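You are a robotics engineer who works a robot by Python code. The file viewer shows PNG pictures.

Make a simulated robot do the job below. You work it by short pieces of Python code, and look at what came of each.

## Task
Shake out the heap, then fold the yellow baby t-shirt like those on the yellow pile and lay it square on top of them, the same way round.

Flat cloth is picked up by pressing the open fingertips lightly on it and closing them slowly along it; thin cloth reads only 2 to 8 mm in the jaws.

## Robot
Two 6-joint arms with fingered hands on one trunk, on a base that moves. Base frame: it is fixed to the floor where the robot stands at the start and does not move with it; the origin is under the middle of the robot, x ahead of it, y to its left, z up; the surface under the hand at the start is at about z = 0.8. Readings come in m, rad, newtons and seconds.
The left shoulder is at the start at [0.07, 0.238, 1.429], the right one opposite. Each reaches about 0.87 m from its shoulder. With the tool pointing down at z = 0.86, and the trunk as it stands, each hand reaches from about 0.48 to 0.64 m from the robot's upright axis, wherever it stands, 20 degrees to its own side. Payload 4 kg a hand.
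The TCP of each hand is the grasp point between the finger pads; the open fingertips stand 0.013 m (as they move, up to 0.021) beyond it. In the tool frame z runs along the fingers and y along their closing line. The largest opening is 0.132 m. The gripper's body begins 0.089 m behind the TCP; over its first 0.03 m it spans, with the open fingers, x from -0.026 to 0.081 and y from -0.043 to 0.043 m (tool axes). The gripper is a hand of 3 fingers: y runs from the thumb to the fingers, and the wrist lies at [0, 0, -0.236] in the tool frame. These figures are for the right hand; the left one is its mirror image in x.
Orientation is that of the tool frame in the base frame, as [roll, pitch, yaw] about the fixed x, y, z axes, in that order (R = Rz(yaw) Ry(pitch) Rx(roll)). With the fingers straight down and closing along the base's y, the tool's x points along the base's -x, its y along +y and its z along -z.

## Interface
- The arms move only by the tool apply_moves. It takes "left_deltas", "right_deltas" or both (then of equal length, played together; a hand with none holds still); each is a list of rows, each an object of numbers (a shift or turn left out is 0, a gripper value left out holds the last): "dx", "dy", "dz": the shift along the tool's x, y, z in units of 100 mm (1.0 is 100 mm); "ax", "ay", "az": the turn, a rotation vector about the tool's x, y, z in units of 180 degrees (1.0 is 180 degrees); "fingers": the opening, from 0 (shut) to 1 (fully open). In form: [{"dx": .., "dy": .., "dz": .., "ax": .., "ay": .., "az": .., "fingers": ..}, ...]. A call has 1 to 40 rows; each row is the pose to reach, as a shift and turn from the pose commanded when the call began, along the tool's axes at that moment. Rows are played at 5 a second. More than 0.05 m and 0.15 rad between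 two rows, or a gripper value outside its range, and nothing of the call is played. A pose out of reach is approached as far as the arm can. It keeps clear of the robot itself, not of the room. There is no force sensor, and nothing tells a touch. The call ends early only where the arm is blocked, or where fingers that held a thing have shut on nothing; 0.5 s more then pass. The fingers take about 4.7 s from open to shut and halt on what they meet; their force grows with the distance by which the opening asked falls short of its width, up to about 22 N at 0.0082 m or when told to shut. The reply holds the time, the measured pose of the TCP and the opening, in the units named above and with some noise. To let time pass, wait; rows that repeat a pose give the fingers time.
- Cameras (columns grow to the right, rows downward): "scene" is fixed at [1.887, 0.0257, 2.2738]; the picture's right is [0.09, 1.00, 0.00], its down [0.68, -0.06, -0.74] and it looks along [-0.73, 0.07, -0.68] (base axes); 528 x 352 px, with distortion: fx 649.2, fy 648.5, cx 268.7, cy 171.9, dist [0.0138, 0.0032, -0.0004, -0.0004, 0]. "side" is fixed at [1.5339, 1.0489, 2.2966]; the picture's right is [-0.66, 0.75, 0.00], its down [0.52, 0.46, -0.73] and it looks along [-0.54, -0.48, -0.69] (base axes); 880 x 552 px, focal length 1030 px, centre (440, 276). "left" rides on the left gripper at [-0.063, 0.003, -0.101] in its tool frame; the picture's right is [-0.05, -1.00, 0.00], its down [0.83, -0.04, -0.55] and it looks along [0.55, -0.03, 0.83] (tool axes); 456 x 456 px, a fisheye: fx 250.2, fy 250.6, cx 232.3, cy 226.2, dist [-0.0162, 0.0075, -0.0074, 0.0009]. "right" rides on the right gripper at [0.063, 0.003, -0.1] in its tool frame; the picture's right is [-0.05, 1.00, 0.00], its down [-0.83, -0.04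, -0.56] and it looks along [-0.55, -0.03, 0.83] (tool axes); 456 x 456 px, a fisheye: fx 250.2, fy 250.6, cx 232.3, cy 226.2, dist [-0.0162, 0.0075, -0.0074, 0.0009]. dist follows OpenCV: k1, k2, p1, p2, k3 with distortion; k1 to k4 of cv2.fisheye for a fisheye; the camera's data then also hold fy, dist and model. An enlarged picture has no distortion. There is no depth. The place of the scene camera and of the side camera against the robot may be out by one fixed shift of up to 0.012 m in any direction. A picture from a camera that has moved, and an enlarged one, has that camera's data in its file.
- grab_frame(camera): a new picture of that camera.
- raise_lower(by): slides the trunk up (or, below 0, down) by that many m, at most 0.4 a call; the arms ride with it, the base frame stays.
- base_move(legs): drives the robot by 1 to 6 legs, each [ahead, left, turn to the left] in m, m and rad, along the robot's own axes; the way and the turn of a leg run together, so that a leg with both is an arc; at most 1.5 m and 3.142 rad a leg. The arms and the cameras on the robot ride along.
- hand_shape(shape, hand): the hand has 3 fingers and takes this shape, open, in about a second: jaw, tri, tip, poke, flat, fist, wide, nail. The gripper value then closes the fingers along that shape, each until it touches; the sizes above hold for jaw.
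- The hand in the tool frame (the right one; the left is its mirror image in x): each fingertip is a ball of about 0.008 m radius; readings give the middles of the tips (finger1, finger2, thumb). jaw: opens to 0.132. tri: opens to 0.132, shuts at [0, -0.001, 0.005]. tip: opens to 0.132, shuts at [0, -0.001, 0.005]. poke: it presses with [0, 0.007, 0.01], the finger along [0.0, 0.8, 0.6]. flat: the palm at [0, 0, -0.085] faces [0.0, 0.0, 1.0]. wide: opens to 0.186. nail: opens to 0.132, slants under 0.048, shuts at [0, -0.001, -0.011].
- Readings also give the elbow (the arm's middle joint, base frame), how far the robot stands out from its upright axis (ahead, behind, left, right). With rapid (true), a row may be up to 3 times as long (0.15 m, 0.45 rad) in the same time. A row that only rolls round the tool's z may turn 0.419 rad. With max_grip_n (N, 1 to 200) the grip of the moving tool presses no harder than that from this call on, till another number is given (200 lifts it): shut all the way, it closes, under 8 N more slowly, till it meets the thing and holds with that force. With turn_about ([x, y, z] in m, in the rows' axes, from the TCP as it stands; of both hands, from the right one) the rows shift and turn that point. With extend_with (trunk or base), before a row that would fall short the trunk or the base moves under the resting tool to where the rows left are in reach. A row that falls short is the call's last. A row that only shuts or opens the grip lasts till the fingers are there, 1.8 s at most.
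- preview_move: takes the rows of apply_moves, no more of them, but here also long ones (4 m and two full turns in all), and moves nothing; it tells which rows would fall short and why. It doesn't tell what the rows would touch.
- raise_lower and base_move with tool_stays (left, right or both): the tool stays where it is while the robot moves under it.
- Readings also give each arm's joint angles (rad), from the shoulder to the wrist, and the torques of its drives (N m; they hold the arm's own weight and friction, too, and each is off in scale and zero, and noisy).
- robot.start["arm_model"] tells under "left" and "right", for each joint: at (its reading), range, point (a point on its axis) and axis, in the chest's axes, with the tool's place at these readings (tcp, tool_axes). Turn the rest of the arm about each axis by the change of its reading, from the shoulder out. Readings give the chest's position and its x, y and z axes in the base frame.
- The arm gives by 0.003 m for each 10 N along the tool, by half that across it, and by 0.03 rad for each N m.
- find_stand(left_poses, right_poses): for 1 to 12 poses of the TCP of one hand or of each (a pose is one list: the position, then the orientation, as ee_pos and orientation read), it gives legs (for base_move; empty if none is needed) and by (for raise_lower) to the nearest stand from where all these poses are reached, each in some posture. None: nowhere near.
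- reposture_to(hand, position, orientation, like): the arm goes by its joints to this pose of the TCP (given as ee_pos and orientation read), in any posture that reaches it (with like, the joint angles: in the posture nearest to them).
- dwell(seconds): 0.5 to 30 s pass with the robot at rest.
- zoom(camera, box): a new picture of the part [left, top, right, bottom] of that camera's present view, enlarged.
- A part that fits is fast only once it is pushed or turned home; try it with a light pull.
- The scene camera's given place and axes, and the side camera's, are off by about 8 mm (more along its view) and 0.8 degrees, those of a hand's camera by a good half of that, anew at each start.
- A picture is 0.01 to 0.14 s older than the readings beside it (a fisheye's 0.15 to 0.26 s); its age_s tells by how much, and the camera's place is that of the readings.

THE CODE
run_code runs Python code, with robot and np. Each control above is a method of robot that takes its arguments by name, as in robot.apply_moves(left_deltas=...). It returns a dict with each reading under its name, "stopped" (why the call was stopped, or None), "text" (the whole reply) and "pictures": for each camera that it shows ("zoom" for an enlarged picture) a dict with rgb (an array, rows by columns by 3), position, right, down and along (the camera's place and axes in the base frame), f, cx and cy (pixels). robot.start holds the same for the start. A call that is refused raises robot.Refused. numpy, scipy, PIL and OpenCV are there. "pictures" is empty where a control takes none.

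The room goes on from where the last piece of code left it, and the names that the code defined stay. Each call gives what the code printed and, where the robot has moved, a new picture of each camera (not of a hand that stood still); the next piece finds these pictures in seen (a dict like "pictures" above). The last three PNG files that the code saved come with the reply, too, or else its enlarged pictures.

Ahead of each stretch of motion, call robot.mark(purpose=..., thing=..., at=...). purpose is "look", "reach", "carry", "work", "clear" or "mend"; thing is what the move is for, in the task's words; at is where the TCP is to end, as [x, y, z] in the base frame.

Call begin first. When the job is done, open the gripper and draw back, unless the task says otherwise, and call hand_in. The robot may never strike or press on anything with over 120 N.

Request:
begin()

```text
The code runs in /workdir/runs/start0.
t: 0.0
left_ee_pos: [0.4542, 0.3632, 1.0317]
left_orientation: [-3.14, 0.0, -3.142]
left_width: 0.132
left_shape: jaw
left_fingertips: [[-0.0126, 0.0737, 0.0051], [0.0119, 0.0744, 0.0049], [-0.0005, -0.0752, 0.0037]]
left_joint angles: [0.199, 0.494, 0.0, 1.85, 0.539, -2.011, 1.716]
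left_joint torques: [8.95, 5.47, -0.67, 5.56, -0.07, 0.04, -0.11]
left_elbow: [0.155, 0.39, 1.158]
right_ee_pos: [0.619, -0.0507, 0.9986]
right_orientation: [-3.142, -0.002, -3.142]
right_width: 0.132
right_shape: jaw
right_fingertips: [[0.0124, 0.074, 0.0051], [-0.0117, 0.0734, 0.0038], [-0.0003, -0.0749, 0.0037]]
right_joint angles: [0.806, -0.339, 0.0, 0.815, -0.234, -1.648, -1.339]
right_joint torques: [17.95, -2.45, 0.67, 5.26, 0.05, 0.0, -0.07]
right_elbow: [0.309, -0.131, 1.241]
trunk travel left (down, up): [-0.875, 0.065]
robot x, y, heading: [-0.0036, 0.002, 0.006]
stands out: [0.66, 0.24, 0.46, 0.31]
chest position: [0.004, 0.0016, 1.4286]
chest axes: [[1.0, 0.0, -0.0028], [0.0, 1.0, -0.0011], [0.0028, 0.0011, 1.0]]
at 0 s; pictures: scene, right, left, side
```

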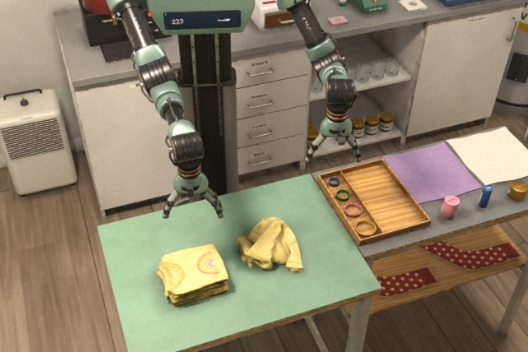

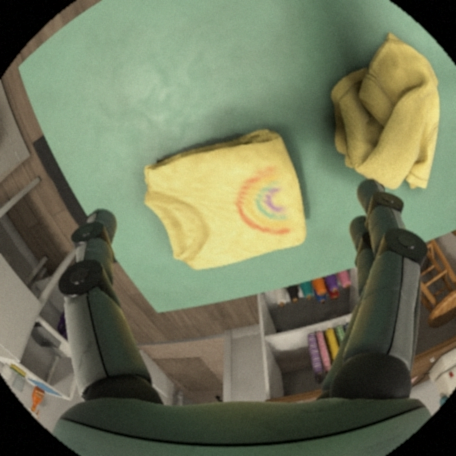

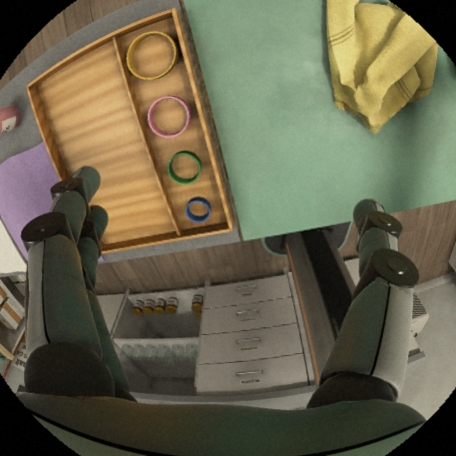

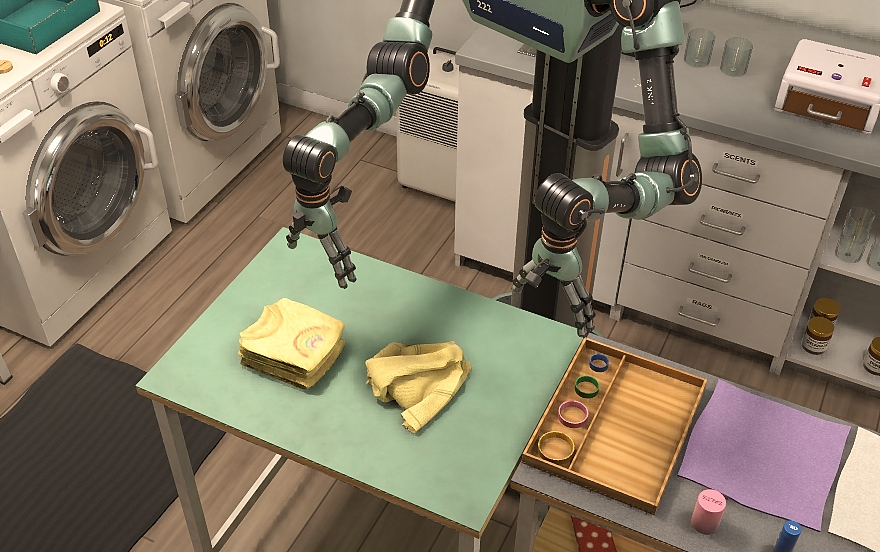

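```python
import numpy as np, cv2
from PIL import Image
print(robot.start.keys())
for k,v in robot.start['pictures'].items():
    print(k,{a:(b if a!='rgb' else b.shape) for a,b in v.items()})
print(robot.start['arm_model'])
z1=robot.zoom(camera='side',box=[220,280,370,410])
z2=robot.zoom(camera='side',box=[345,320,495,450])
z3=robot.zoom(camera='scene',box=[140,205,320,325])
for z in (z1,z2,z3):
    print({a:(b if a!='rgb' else b.shape) for a,b in z['pictures']['zoom'].items()})
```

```text
dict_keys(['stopped', 'text', 't', 'left_ee_pos', 'left_orientation', 'left_width', 'left_shape', 'left_fingertips', 'left_joint angles', 'left_joint torques', 'left_elbow', 'right_ee_pos', 'right_orientation', 'right_width', 'right_shape', 'right_fingertips', 'right_joint angles', 'right_joint torques', 'right_elbow', 'trunk travel left (down, up)', 'robot x, y, heading', 'stands out', 'chest position', 'chest axes', 'pictures', 'arm_model'])
scene {'position': array([1.887 , 0.0257, 2.2738]), 'right': array([0.0913, 0.9958, 0.    ]), 'down': array([ 0.6751, -0.0619, -0.7351]), 'along': array([-0.732 ,  0.0671, -0.678 ]), 'f': 649.2, 'cx': 268.7, 'cy': 171.9, 'fy': 648.5, 'dist': array([ 0.0138,  0.0032, -0.0004, -0.0004,  0.    ]), 'model': 'radial', 'age_s': 0.058, 'rgb': (352, 528, 3)}
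right {'position': array([ 0.5564, -0.0472,  1.0999]), 'right': array([ 5.340e-02,  9.986e-01, -6.000e-04]), 'down': array([ 0.831 , -0.0442,  0.5545]), 'along': array([ 0.5537, -0.0301, -0.8322]), 'f': 250.2, 'cx': 232.3, 'cy': 226.2, 'fy': 250.6, 'dist': array([-0.0162,  0.0075, -0.0074,  0.0009]), 'model': 'fisheye', 'age_s': 0.216, 'rgb': (456, 456, 3)}
left {'position': array([0.5162, 0.3659, 1.1333]), 'right': array([ 0.0512, -0.9987,  0.001 ]), 'down': array([-0.8309, -0.0421,  0.5548]), 'along': array([-0.554 , -0.0292, -0.832 ]), 'f': 250.2, 'cx': 232.3, 'cy': 226.2, 'fy': 250.6, 'dist': array([-0.0162,  0.0075, -0.0074,  0.0009]), 'model': 'fisheye', 'age_s': 0.219, 'rgb': (456, 456, 3)}
side {'position': array([1.5339, 1.0489, 2.2966]), 'right': array([-0.6627,  0.7488,  0.    ]), 'down': array([ 0.5154,  0.4562, -0.7254]), 'along': array([-0.5432, -0.4808, -0.6883]), 'f': 1030.0, 'cx': 440.0, 'cy': 276.0, 'age_s': 0.045, 'rgb': (552, 880, 3)}
{'left': {'at': [0.19967, 0.49375, 0.0, 1.8497, 0.53966, -2.00992, 1.71531], 'range': [[-1.15192, 2.96706], [-0.40143, 2.56563], [0.0, 0.0], [0.03491, 2.51327], [-2.86234, 2.86234], [-2.00713, 2.00713], [-3.00197, 3.00197]], 'point': [[0.066, 0.1663, 0.0008], [0.066, 0.2361, 0.0009], [0.083, 0.2818, -0.082], [0.152, 0.3883, -0.2694], [0.2553, 0.3888, -0.2491], [0.4469, 0.3607, -0.1567], [0.4472, 0.3607, -0.2117]], 'axis': [[0.0, -1.0, -0.0011], [0.9796, -0.0002, 0.2011], [0.0, 0.0, 0.0], [0.0953, -0.88, -0.4653], [-0.893, 0.1309, -0.4306], [-0.1442, -0.9895, -0.0018], [-0.0062, -0.0009, 1.0]], 'slides': [False, False, False, False, False, False, False], 'tcp': [0.4484, 0.3609, -0.3931], 'tool_axes': [[-1.0, 0.0002, -0.0062], [0.0002, 1.0, 0.0009], [0.0062, 0.0009, -1.0]]}, 'right': {'at': [0.80669, -0.33894, 0.0, 0.81507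, -0.233, -1.64724, -1.33937], 'range': [[-1.15192, 2.96706], [-0.40143, 2.56563], [0.0, 0.0], [0.03491, 2.51327], [-2.86234, 2.86234], [-2.00713, 2.00713], [-3.00197, 3.00197]], 'point': [[0.066, -0.1694, 0.0004], [0.066, -0.2392, 0.0004], [0.1316, -0.2072, -0.0622], [0.3055, -0.1324, -0.1864], [0.4041, -0.1022, -0.2072], [0.6123, -0.0533, -0.1899], [0.6125, -0.0532, -0.2449]], 'axis': [[0.0, -1.0, -0.0011], [-0.6898, 0.0008, -0.724], [0.0, 0.0, 0.0], [0.2407, -0.9428, -0.2304], [0.9703, 0.228, 0.081], [0.2287, -0.9735, -0.0003], [0.0045, 0.0014, -1.0]], 'slides': [False, False, False, False, False, False, False], 'tcp': [0.6133, -0.0529, -0.4262], 'tool_axes': [[-1.0, 0.0007, -0.0045], [0.0007, 1.0, 0.0014], [0.0045, 0.0014, -1.0]]}}
{'position': array([1.5339, 1.0489, 2.2966]), 'right': array([-0.6627,  0.7488,  0.    ]), 'down': array([ 0.5154,  0.4562, -0.7254]), 'along': array([-0.5432, -0.4808, -0.6883]), 'f': 4373.7, 'cx': 1055.7, 'cy': -17.0, 'age_s': 0.045, 'rgb': (552, 880, 3)}
{'position': array([1.5339, 1.0489, 2.2966]), 'right': array([-0.6627,  0.7488,  0.    ]), 'down': array([ 0.5154,  0.4562, -0.7254]), 'along': array([-0.5432, -0.4808, -0.6883]), 'f': 4373.7, 'cx': 524.9, 'cy': -186.8, 'age_s': 0.045, 'rgb': (552, 880, 3)}
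{'position': array([1.887 , 0.0257, 2.2738]), 'right': array([0.0913, 0.9958, 0.    ]), 'down': array([ 0.6751, -0.0619, -0.7351]), 'along': array([-0.732 ,  0.0671, -0.678 ]), 'f': 1905.1, 'cx': 377.3, 'cy': -96.4, 'age_s': 0.058, 'rgb': (354, 528, 3)}
at 0 s; pictures: 002_zoom.png, 003_zoom.png, 004_zoom.png
```

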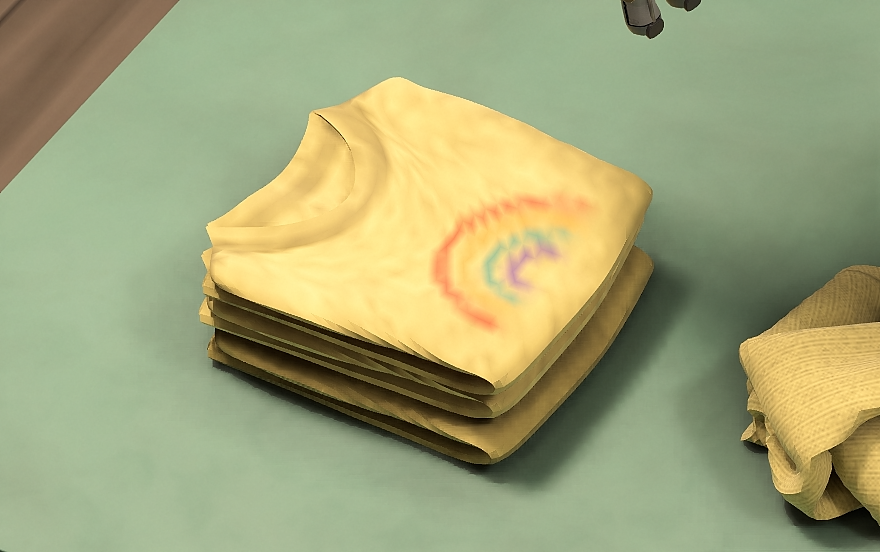

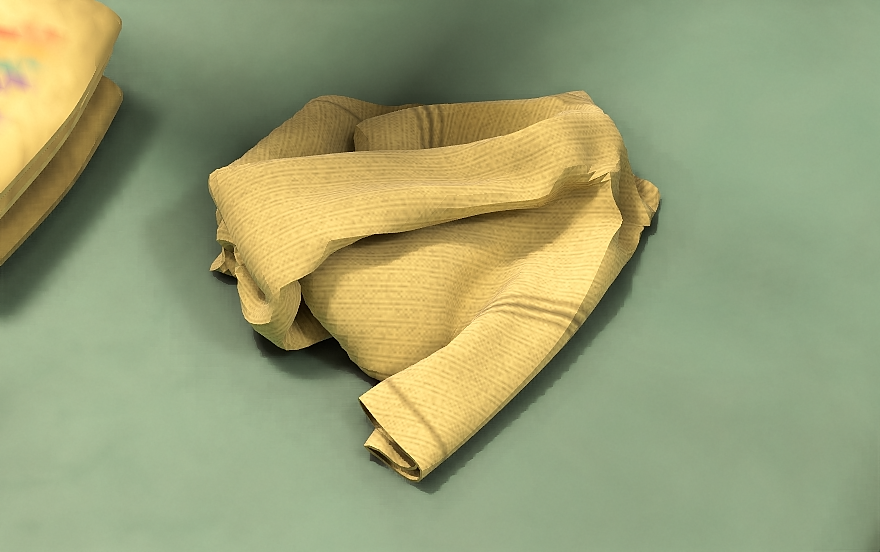

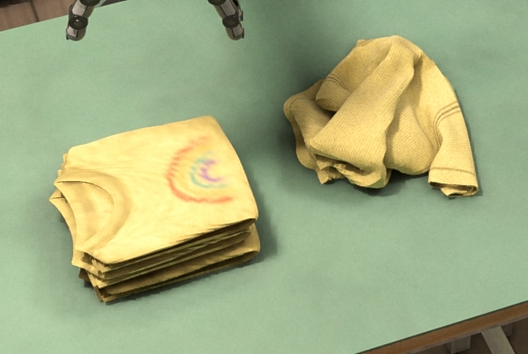

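```python
from scipy.spatial.transform import Rotation as Rot
def ray(cam,u,v):
    f=cam['f']; fy=cam.get('fy',f)
    K=np.array([[f,0,cam['cx']],[0,fy,cam['cy']],[0,0,1.]])
    m=cam.get('model')
    p=np.array([[[u,v]]],float)
    if m=='fisheye': x,y=cv2.fisheye.undistortPoints(p,K,np.array(cam['dist']))[0,0]
    elif m=='radial': x,y=cv2.undistortPoints(p,K,np.array(cam['dist']))[0,0]
    else: x,y=(u-cam['cx'])/f,(v-cam['cy'])/fy
    d=x*cam['right']+y*cam['down']+cam['along']
    return np.array(cam['position']),d/np.linalg.norm(d)
def onz(cam,u,v,z):
    o,d=ray(cam,u,v); return o+d*(z-o[2])/d[2]
def tri(obs):
    A=np.zeros((3,3));b=np.zeros(3);rs=[]
    for cam,u,v in obs:
        o,d=ray(cam,u,v);M=np.eye(3)-np.outer(d,d);A+=M;b+=M@o;rs.append((o,M))
    p=np.linalg.solve(A,b)
    return p,[float(np.linalg.norm(M@(p-o))) for o,M in rs]
def proj(cam,P):
    P=np.atleast_2d(P)-cam['position']
    X=np.stack([P@cam['right'],P@cam['down'],P@cam['along']],-1)
    f=cam['f']; fy=cam.get('fy',f); m=cam.get('model')
    if m=='fisheye':
        r=np.hypot(X[:,0],X[:,1]); th=np.arctan2(r,X[:,2]); k=cam['dist']
        thd=th*(1+k[0]*th**2+k[1]*th**4+k[2]*th**6+k[3]*th**8)
        x=X[:,0]/np.maximum(r,1e-9)*thd; y=X[:,1]/np.maximum(r,1e-9)*thd
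    else:
        x=X[:,0]/X[:,2];y=X[:,1]/X[:,2]
        if m=='radial':
            k=cam['dist'];r2=x*x+y*y;s=1+k[0]*r2+k[1]*r2*r2+k[4]*r2**3
            x,y=x*s+2*k[2]*x*y+k[3]*(r2+2*x*x),y*s+k[2]*(r2+2*y*y)+2*k[3]*x*y
    return np.stack([f*x+cam['cx'],fy*y+cam['cy']],-1)
S=robot.start['pictures']
np.set_printoptions(precision=4,suppress=True)
for n,a,b in [('far-right corner',(137,387),None),('near-right',(283,228),(97,226)),('far-left',(478,535),(381,288)),('near-left',(583,337),(312,174))]:
    print(n,onz(S['side'],*a,0.8), None if b is None else (onz(S['scene'],*b,0.8),tri([(S['side'],*a),(S['scene'],*b)])))
a=robot.zoom(camera='right',box=[130,110,320,290])
b=robot.zoom(camera='right',box=[290,20,456,200])
c=robot.zoom(camera='left',box=[300,0,456,156])
```

```text
far-right corner [ 0.9624 -0.224   0.8   ] None
near-right [ 0.4679 -0.3601  0.8   ] (array([ 0.4918, -0.3752,  0.8   ]), (array([ 0.4504, -0.3873,  0.7651]), [0.006288344953296845, 0.006288344953296907]))
far-left [0.781  0.4671 0.8   ] (array([0.803 , 0.4411, 0.8   ]), (array([0.7647, 0.4527, 0.7564]), [0.005289585304350441, 0.00528958530435052]))
near-left [0.2964 0.333  0.8   ] (array([0.3193, 0.3145, 0.8   ]), (array([0.2761, 0.3204, 0.7669]), [0.005667239047579688, 0.005667239047579531]))
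at 0 s; pictures: 005_zoom.png, 006_zoom.png, 007_zoom.png
```

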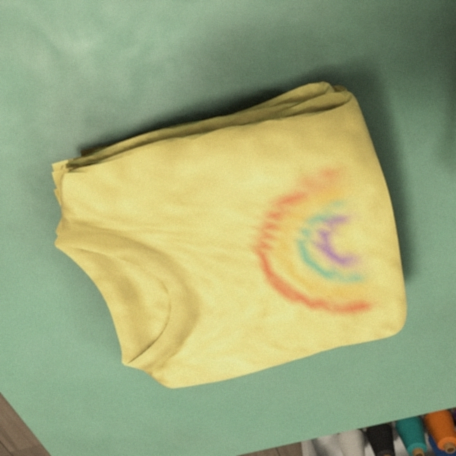

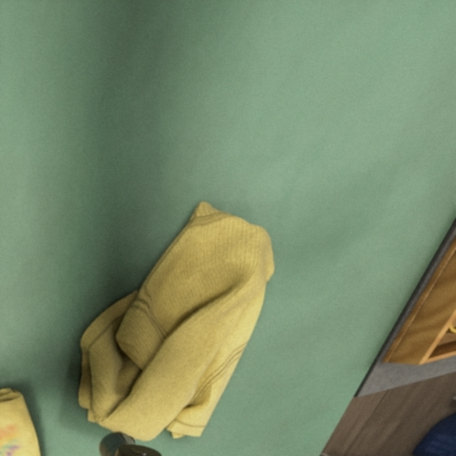

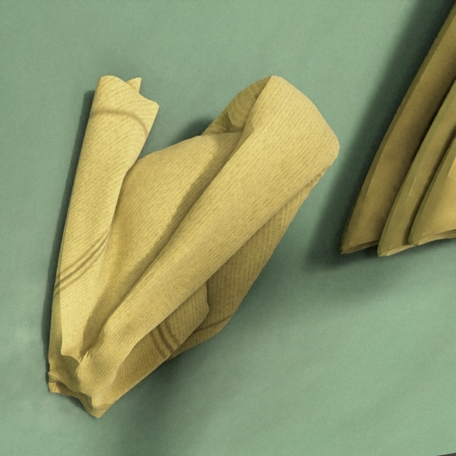

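```python
def Z(cam,box):
    return robot.zoom(camera=cam,box=list(box))['pictures']['zoom']
def save(im,name,scale=1):
    im=Image.fromarray(np.asarray(im).astype(np.uint8))
    if scale!=1: im=im.resize((int(im.width*scale),int(im.height*scale)),Image.LANCZOS)
    im.save(name)
zA=Z('side',[240,180,420,300]); zB=Z('side',[490,240,670,360]); zC=Z('scene',[80,150,260,270]); zD=Z('scene',[260,105,410,205])
save(zA['rgb'],'a.png');save(zB['rgb'],'b.png');
save(np.vstack([zC['rgb'],zD['rgb']]),'c.png',1.5)
print(zC['rgb'].shape,zD['rgb'].shape)
def tipsw(st,h):
    R=Rot.from_euler('xyz',st[h+'_orientation']).as_matrix()
    return np.array(st[h+'_ee_pos'])+np.array(st[h+'_fingertips'])@R.T
st=robot.start
print(proj(zA,tipsw(st,'right')));print(proj(zB,tipsw(st,'left')));print(proj(zC,tipsw(st,'right'))*1.5);print((proj(zD,tipsw(st,'left'))+[0,zC['rgb'].shape[0]])*1.5)
```

```text
(354, 528, 3) (354, 528, 3)
[[562.039  440.1821]
 [517.8419 468.4897]
 [284.3892 289.2646]]
[[470.5592 415.437 ]
 [510.762  380.1242]
 [173.5649 209.1996]]
[[641.1563 219.2127]
 [641.7459 245.126 ]
 [403.1569 247.498 ]]
[[547.3198 765.1321]
 [539.9692 736.5429]
 [279.8927 764.6404]]
at 0 s; pictures: a.png, b.png, c.png
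```

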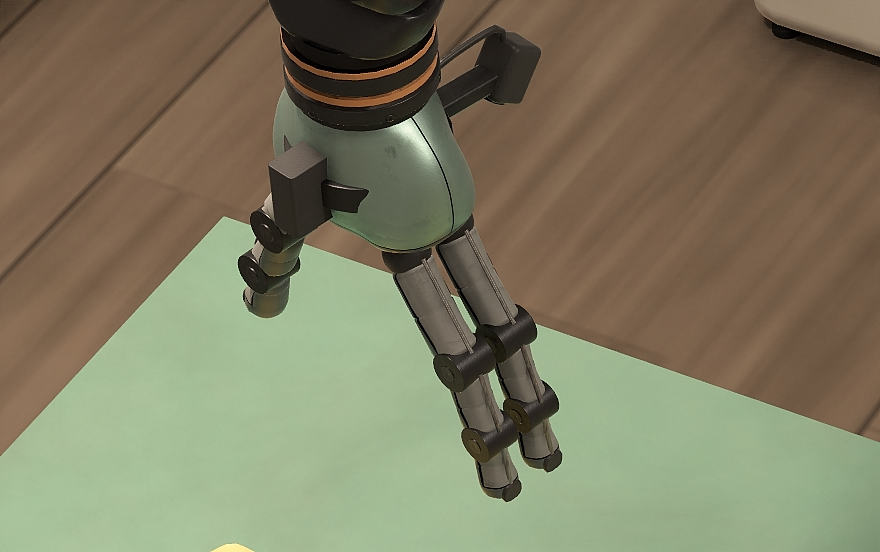

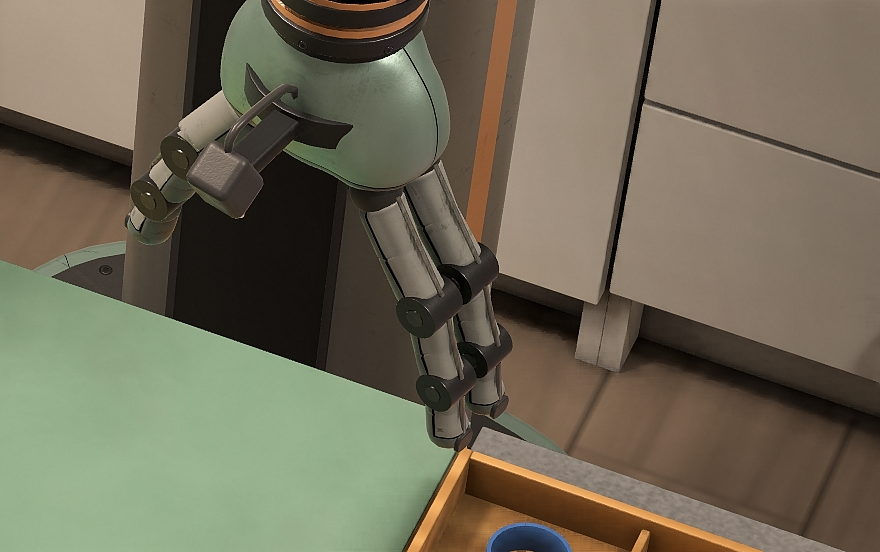

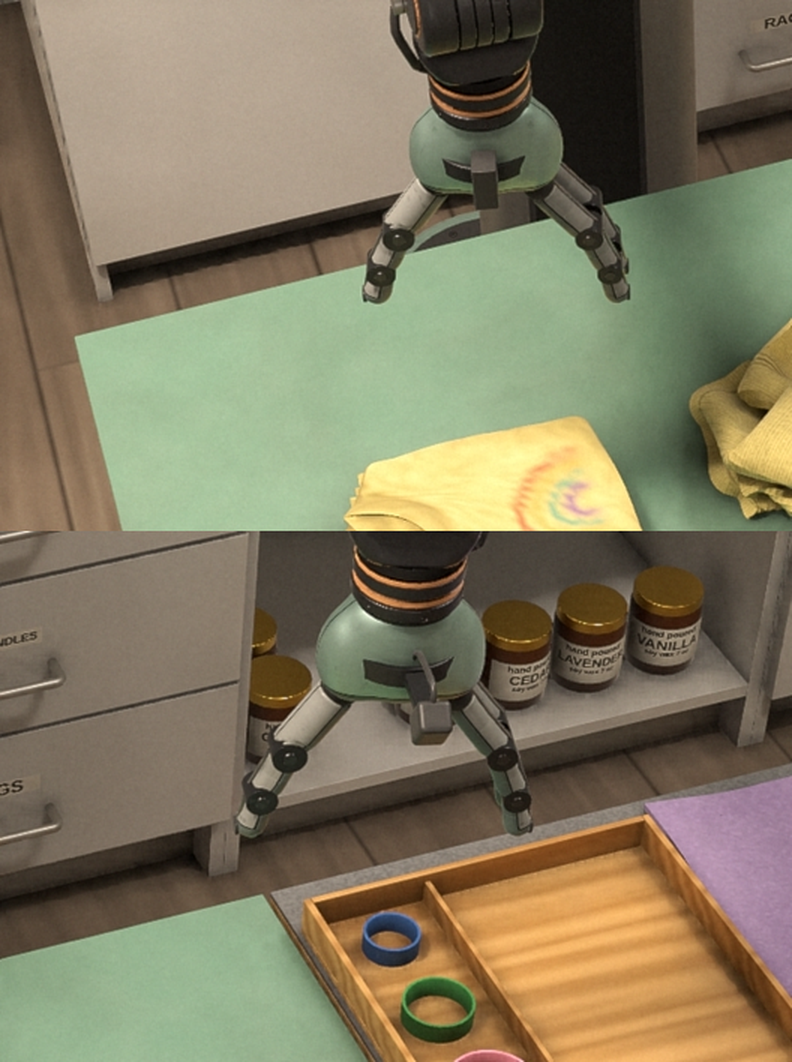

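```python
zs={}
zs['r1']=Z('right',[0,40,70,110]); zs['r2']=Z('right',[125,275,195,345]); zs['l1']=Z('left',[170,170,270,270])
zs['s1']=Z('side',[100,350,220,425]); zs['s2']=Z('side',[430,470,550,545]); zs['c1']=Z('scene',[330,250,420,310])
save(np.hstack([zs['r1']['rgb'],zs['r2']['rgb'],zs['l1']['rgb']]),'a.png')
save(np.vstack([zs['s1']['rgb'],zs['s2']['rgb']]),'b.png')
save(zs['c1']['rgb'],'c.png')
print({k:v['rgb'].shape for k,v in zs.items()})
```

```text
{'r1': (456, 456, 3), 'r2': (456, 456, 3), 'l1': (456, 456, 3), 's1': (552, 880, 3), 's2': (552, 880, 3), 'c1': (354, 528, 3)}
at 0 s; pictures: a.png, b.png, c.png
```

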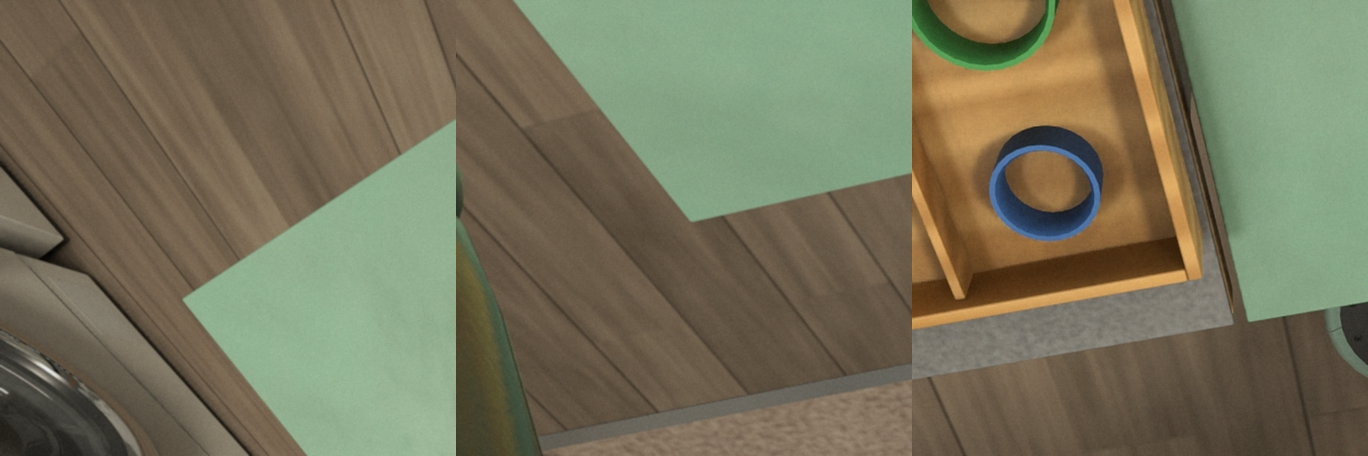

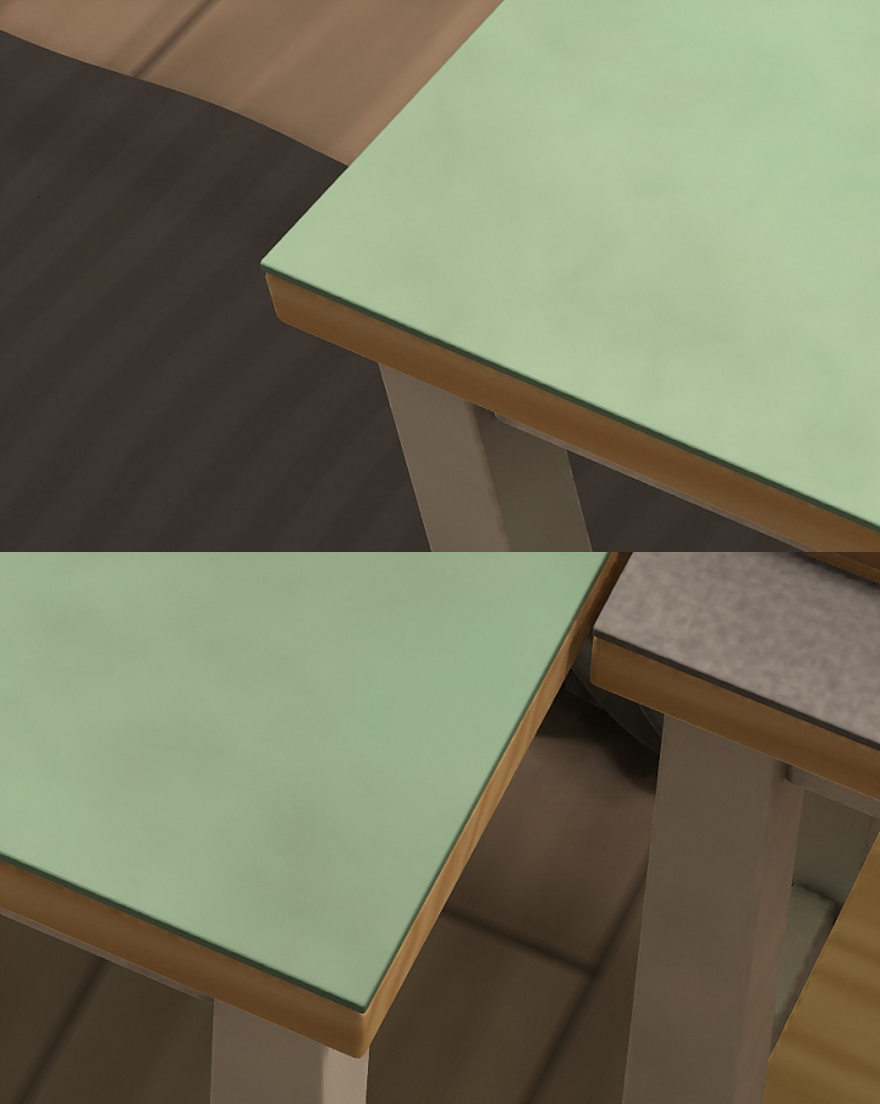

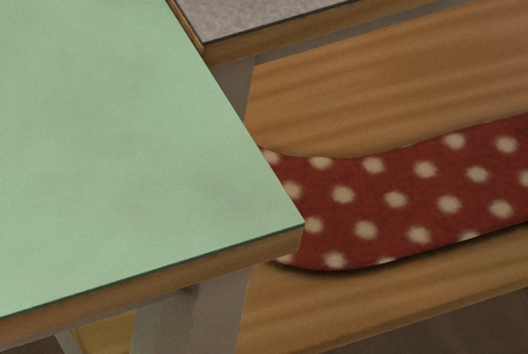

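```python
from scipy.optimize import least_squares
zz=lambda r:r['pictures']['zoom']
Z1,Z2,Z3,Za,Zb,Zc=map(zz,(z1,z2,z3,a,b,c))
def corr(cam,p,ref=None):
    # p: rotvec(3), shift(3), in base axes
    R=Rot.from_rotvec(p[:3]).as_matrix(); c=dict(cam)
    for k in('right','down','along'): c[k]=R@np.array(cam[k])
    c['position']=np.array(cam['position'])+p[3:]
    return c
tr=tipsw(robot.start,'right');tl=tipsw(robot.start,'left')
known=[('side',zA,tr[0],(540,453)),('side',zA,tr[1],(498,482)),('side',zA,tr[2],(266,301)),
('side',zB,tl[0],(447,430)),('side',zB,tl[1],(487,397)),('side',zB,tl[2],(148,227)),
('scene',zC,tr[1],(617/1.5,290/1.5)),('scene',zC,tr[2],(377/1.5,292/1.5)),
('scene',zD,tl[0],(519/1.5,(824-531)/1.5)),('scene',zD,tl[2],(251/1.5,(826-531)/1.5))]
pts={'NR':[('side',zA,224,217),('scene',zC,50,224.7),('right',zs['r1'],184,299)],
'FR':[('side',zs['s1'],261,262),('right',zs['r2'],236,222)],
'FL':[('side',zs['s2'],364,454),('scene',zs['c1'],304,219)],
'NL':[('scene',zD,176,242.7),('left',zs['l1'],336,321)],
'ring':[('left',zs['l1'],133,192),('scene',zD,391/1.5,407/1.5),('side',zB,529,549)],
'tray':[('left',zs['l1'],289,278),('scene',zD,304/1.5,369/1.5),('side',zB,465,449)],
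'col1':[('side',Z1,312,114),('right',Za,55,245),('scene',Z3,55,182)],
'col2':[('side',Z1,207,226),('right',Za,122,364),('scene',Z3,74,247)],
'tip':[('side',Z2,660,192),('left',Zc,97,417),('right',Zb,203,202)],
'cuff':[('side',Z2,359,397),('left',Zc,159,105),('scene',Z3,428,181)],
}
names=['side','scene','left','right'];pk=list(pts)
def res(x,verbose=False):
    C={n:x[6*i:6*i+6] for i,n in enumerate(names)};zt=x[24];P=x[25:].reshape(-1,3);r=[]
    for n in names:
        s=1 if n in('side','scene') else 0.55
        r+=list(C[n][:3]/(0.01*s))+list(C[n][3:]/(0.01*s if s==1 else 0.003))
    for n,c,Pw,uv in known:
        e=(proj(corr(c,C[n]),Pw)[0]-uv)/c['f']*np.linalg.norm(Pw-c['position']); r+=list(e/0.001)
        if verbose: print(n,e*1000)
    for k,Pw in zip(pk,P):
        for n,c,u,v in pts[k]:
            e=(proj(corr(c,C[n]),Pw)[0]-(u,v))/c['f']*np.linalg.norm(Pw-c['position']); r+=list(e/0.001)
            if verbose: print(k,n,e*1000)
        if k in('NR','FR','FL','NL'): r.append((Pw[2]-zt)/0.0003)
    return np.array(r)
x0=np.r_[np.zeros(24),0.78,np.concatenate([tri([(c,u,v) for n,c,u,v in pts[k]])[0] for k in pk])]
sol=least_squares(res,x0,loss='soft_l1',f_scale=2);x=sol.x;res(x,True)
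CC={n:x[6*i:6*i+6] for i,n in enumerate(names)};print(CC,x[24]);print(dict(zip(pk,x[25:].reshape(-1,3))))
print(np.sqrt(np.diag(np.linalg.inv(sol.jac.T@sol.jac)))[24])
```

```text
side [0.5483 0.1098]
side [-0.4281 -0.2466]
side [-0.3531  0.2692]
side [-0.0377  0.6404]
side [ 0.1388 -0.1568]
side [ 1.3954 -0.8826]
scene [-0.3838  0.6593]
scene [ 0.3148 -0.1829]
scene [-1.0554  1.2478]
scene [-0.0856 -1.3491]
NR side [0.5356 0.3653]
NR scene [-0.0127 -0.3605]
NR right [-0.2337  0.2982]
FR side [0.2569 0.6685]
FR right [-0.4687 -0.0636]
FL side [-0.1143 -0.2007]
FL scene [0.2087 0.012 ]
NL scene [0.2163 0.3359]
NL left [0.1807 0.3291]
ring left [0.4035 0.096 ]
ring scene [-0.0937 -2.3594]
ring side [-0.4553  2.5312]
tray left [0.2945 0.2784]
tray scene [0.5139 0.8243]
tray side [ 0.1346 -0.5412]
col1 side [ 0.1727 -0.5473]
col1 right [ 0.7671 -0.0065]
col1 scene [-0.6006  0.2715]
col2 side [-0.4344 -0.0831]
col2 right [ 0.0093 -0.2394]
col2 scene [ 0.291  -0.1175]
tip side [-31.9795 -41.0513]
tip left [-4.1751 -1.1079]
tip right [ 0.0681 -0.1735]
cuff side [1.1026 1.0971]
cuff left [0.8467 0.2889]
cuff scene [0.5566 0.2475]
{'side': array([-0.0009,  0.0046,  0.0025, -0.0043,  0.0078, -0.0009]), 'scene': array([ 0.0137,  0.0156, -0.0018,  0.0026, -0.0024,  0.0021]), 'left': array([ 0.0046, -0.0005, -0.0052, -0.0035, -0.0027, -0.0042]), 'right': array([-0.0033,  0.0056,  0.006 , -0.0023, -0.0009,  0.0034])} 0.8047994677862664
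{'NR': array([ 0.4578, -0.3581,  0.8048]), 'FR': array([ 0.9551, -0.2214,  0.8048]), 'FL': array([0.7653, 0.4701, 0.8048]), 'NL': array([0.269 , 0.3342, 0.8048]), 'ring': array([0.3316, 0.4046, 0.8231]), 'tray': array([0.3063, 0.3532, 0.8319]), 'col1': array([ 0.6802, -0.1575,  0.8551]), 'col2': array([ 0.762 , -0.1363,  0.8579]), 'tip': array([0.4666, 0.1575, 0.7997]), 'cuff': array([0.6744, 0.206 , 0.8137])}
0.001835413639185621
at 0 s; pictures: none, as the robot has not moved
```

```python
pts['tip']=pts['tip'][1:]
sol=least_squares(res,x,loss='soft_l1',f_scale=2);x=sol.x
CC={n:x[6*i:6*i+6] for i,n in enumerate(names)};ZT=x[24];print(CC,ZT);PP=dict(zip(pk,x[25:].reshape(-1,3)));print(PP)
def Rof(st,h): return Rot.from_euler('xyz',st[h+'_orientation']).as_matrix()
CT={h:np.r_[Rof(robot.start,h).T@CC[h][:3],Rof(robot.start,h).T@CC[h][3:]] for h in('left','right')}
ST=robot.start
def fix(n,cam,st=None):
    if n in('side','scene'): return corr(cam,CC[n])
    R=Rof(st or ST,n); return corr(cam,np.r_[R@CT[n][:3],R@CT[n][3:]])
def ZZ(n,box): return fix(n,Z(n,box))
def G(n):
    r=robot.grab_frame(camera=n); return fix(n,r['pictures'][n])
def zoom_at(n,P,half):
    c=fix(n,S[n]) if n in('side','scene') else G(n)
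    uv=proj(c,P)[0]; d=np.linalg.norm(np.array(P)-c['position']); h=half/d*c['f']
    H,W=c['rgb'].shape[:2]; hw=h*W/H
    box=[max(0,uv[0]-hw),max(0,uv[1]-h),min(W,uv[0]+hw),min(H,uv[1]+h)]
    return ZZ(n,[int(round(b)) for b in box])
def ortho(cam,z,xr,yr,ppm=1500,grid=0.05):
    # picture: up = +x, left = +y
    xs=np.arange(xr[1],xr[0],-1/ppm);ys=np.arange(yr[1],yr[0],-1/ppm)
    X,Y=np.meshgrid(xs,ys,indexing='ij');P=np.stack([X,Y,np.full_like(X,z)],-1).reshape(-1,3)
    uv=proj(cam,P).reshape(*X.shape,2).astype(np.float32)
    im=cv2.remap(np.ascontiguousarray(cam['rgb']).astype(np.uint8),uv[...,0],uv[...,1],cv2.INTER_CUBIC)
    if grid:
        for gx in np.arange(np.ceil(xr[0]/grid)*grid,xr[1],grid):
            r=int(round((xr[1]-gx)*ppm));cv2.putText(im,'%.2f'%gx,(2,r+4),0,0.4,(0,0,160),1)
            for gy in np.arange(np.ceil(yr[0]/grid)*grid,yr[1],grid):
                c=int(round((yr[1]-gy)*ppm));cv2.drawMarker(im,(c,r),(0,0,200),cv2.MARKER_CROSS,7,1)
        for gy in np.arange(np.ceil(yr[0]/grid)*grid,yr[1],grid):
            c=int(round((yr[1]-gy)*ppm));cv2.putText(im,'%.2f'%gy,(c-15,12),0,0.4,(0,0,160),1)
    return im
save(ortho(fix('side',S['side']),ZT,(0.22,1.0),(-0.42,0.55),1000),'a.png')
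save(np.hstack([ortho(fix('side',Z1),0.855,(0.58,0.86),(-0.22,0.08),2000),ortho(fix('right',Za),0.855,(0.58,0.86),(-0.22,0.08),2000)]),'b.png')
p=zoom_at('side',[0.76,-0.05,0.83],0.06);q=zoom_at('scene',[0.76,-0.05,0.83],0.06)
save(np.vstack([p['rgb'],cv2.resize(q['rgb'],(880,590),interpolation=cv2.INTER_CUBIC)]),'c.png')
```

```text
{'side': array([ 0.0011,  0.0038,  0.0006, -0.0029,  0.0042,  0.003 ]), 'scene': array([ 0.0121,  0.0159, -0.0005,  0.0028,  0.0013,  0.0014]), 'left': array([-0.0007,  0.0013, -0.003 , -0.0014, -0.0017, -0.0011]), 'right': array([-0.0049,  0.0052,  0.0048, -0.0027, -0.0008,  0.0022])} 0.8038816850292029
{'NR': array([ 0.457 , -0.3586,  0.8038]), 'FR': array([ 0.9548, -0.2224,  0.8039]), 'FL': array([0.7651, 0.4698, 0.8039]), 'NL': array([0.2676, 0.3331, 0.8039]), 'ring': array([0.3297, 0.4043, 0.8207]), 'tray': array([0.3039, 0.3526, 0.8293]), 'col1': array([ 0.6797, -0.1578,  0.8544]), 'col2': array([ 0.7615, -0.1366,  0.8572]), 'tip': array([0.4682, 0.1533, 0.8039]), 'cuff': array([0.6766, 0.2058, 0.8167])}
at 0 s; pictures: a.png, b.png, c.png
```

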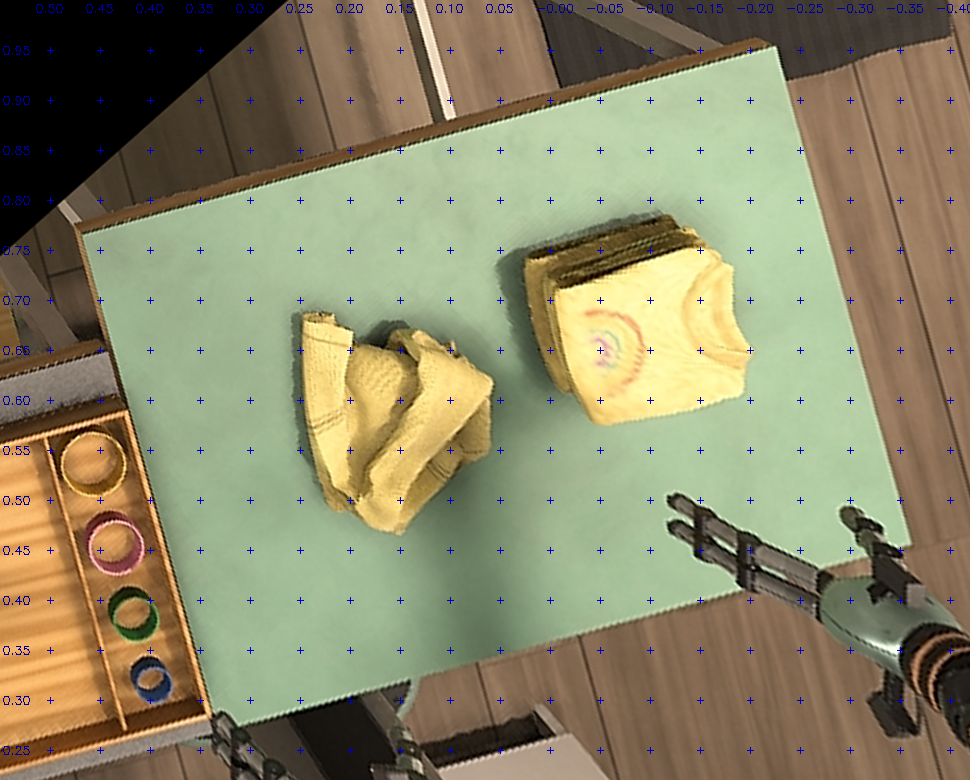

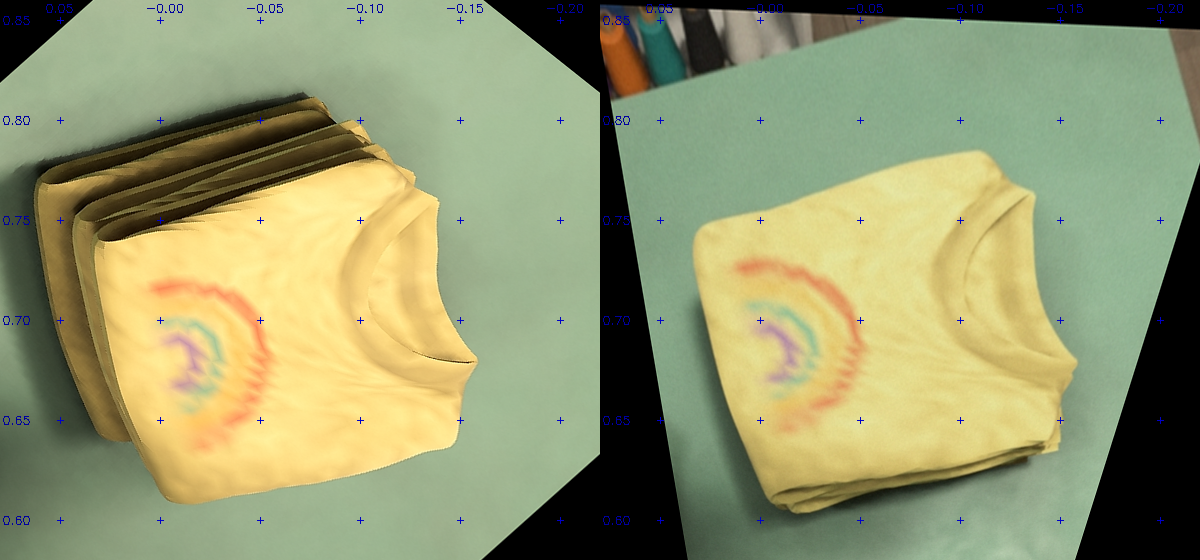

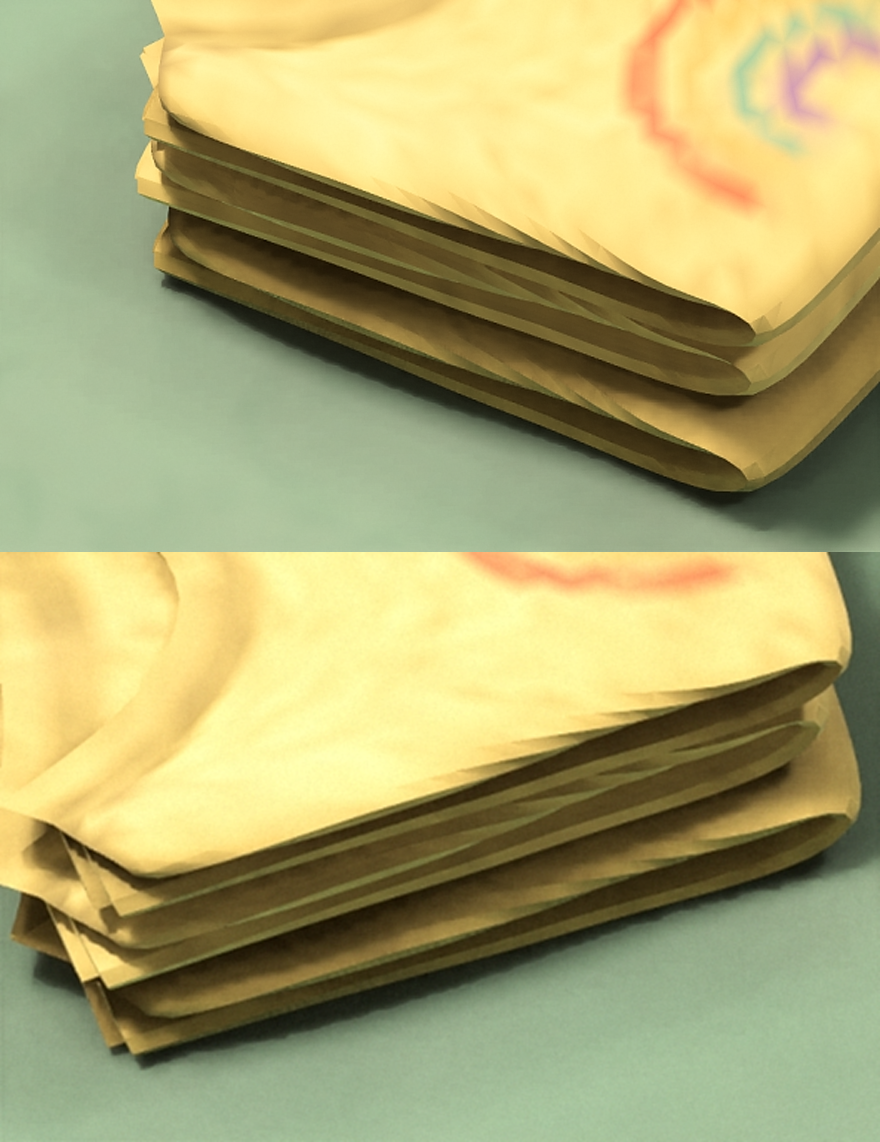

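```python
p=zoom_at('side',[0.585,0.16,0.83],0.10);q=zoom_at('scene',[0.585,0.16,0.83],0.11)
l=ZZ('left',[320,0,450,135]); r=ZZ('right',[325,25,450,200])
save(p['rgb'],'a.png',1.6);save(q['rgb'],'b.png',2.5);save(np.hstack([l['rgb'],r['rgb']]),'c.png',1.8)
H0=dict(side=p,scene=q,left=l,right=r)
```

```text
at 0 s; pictures: a.png, b.png, c.png
```

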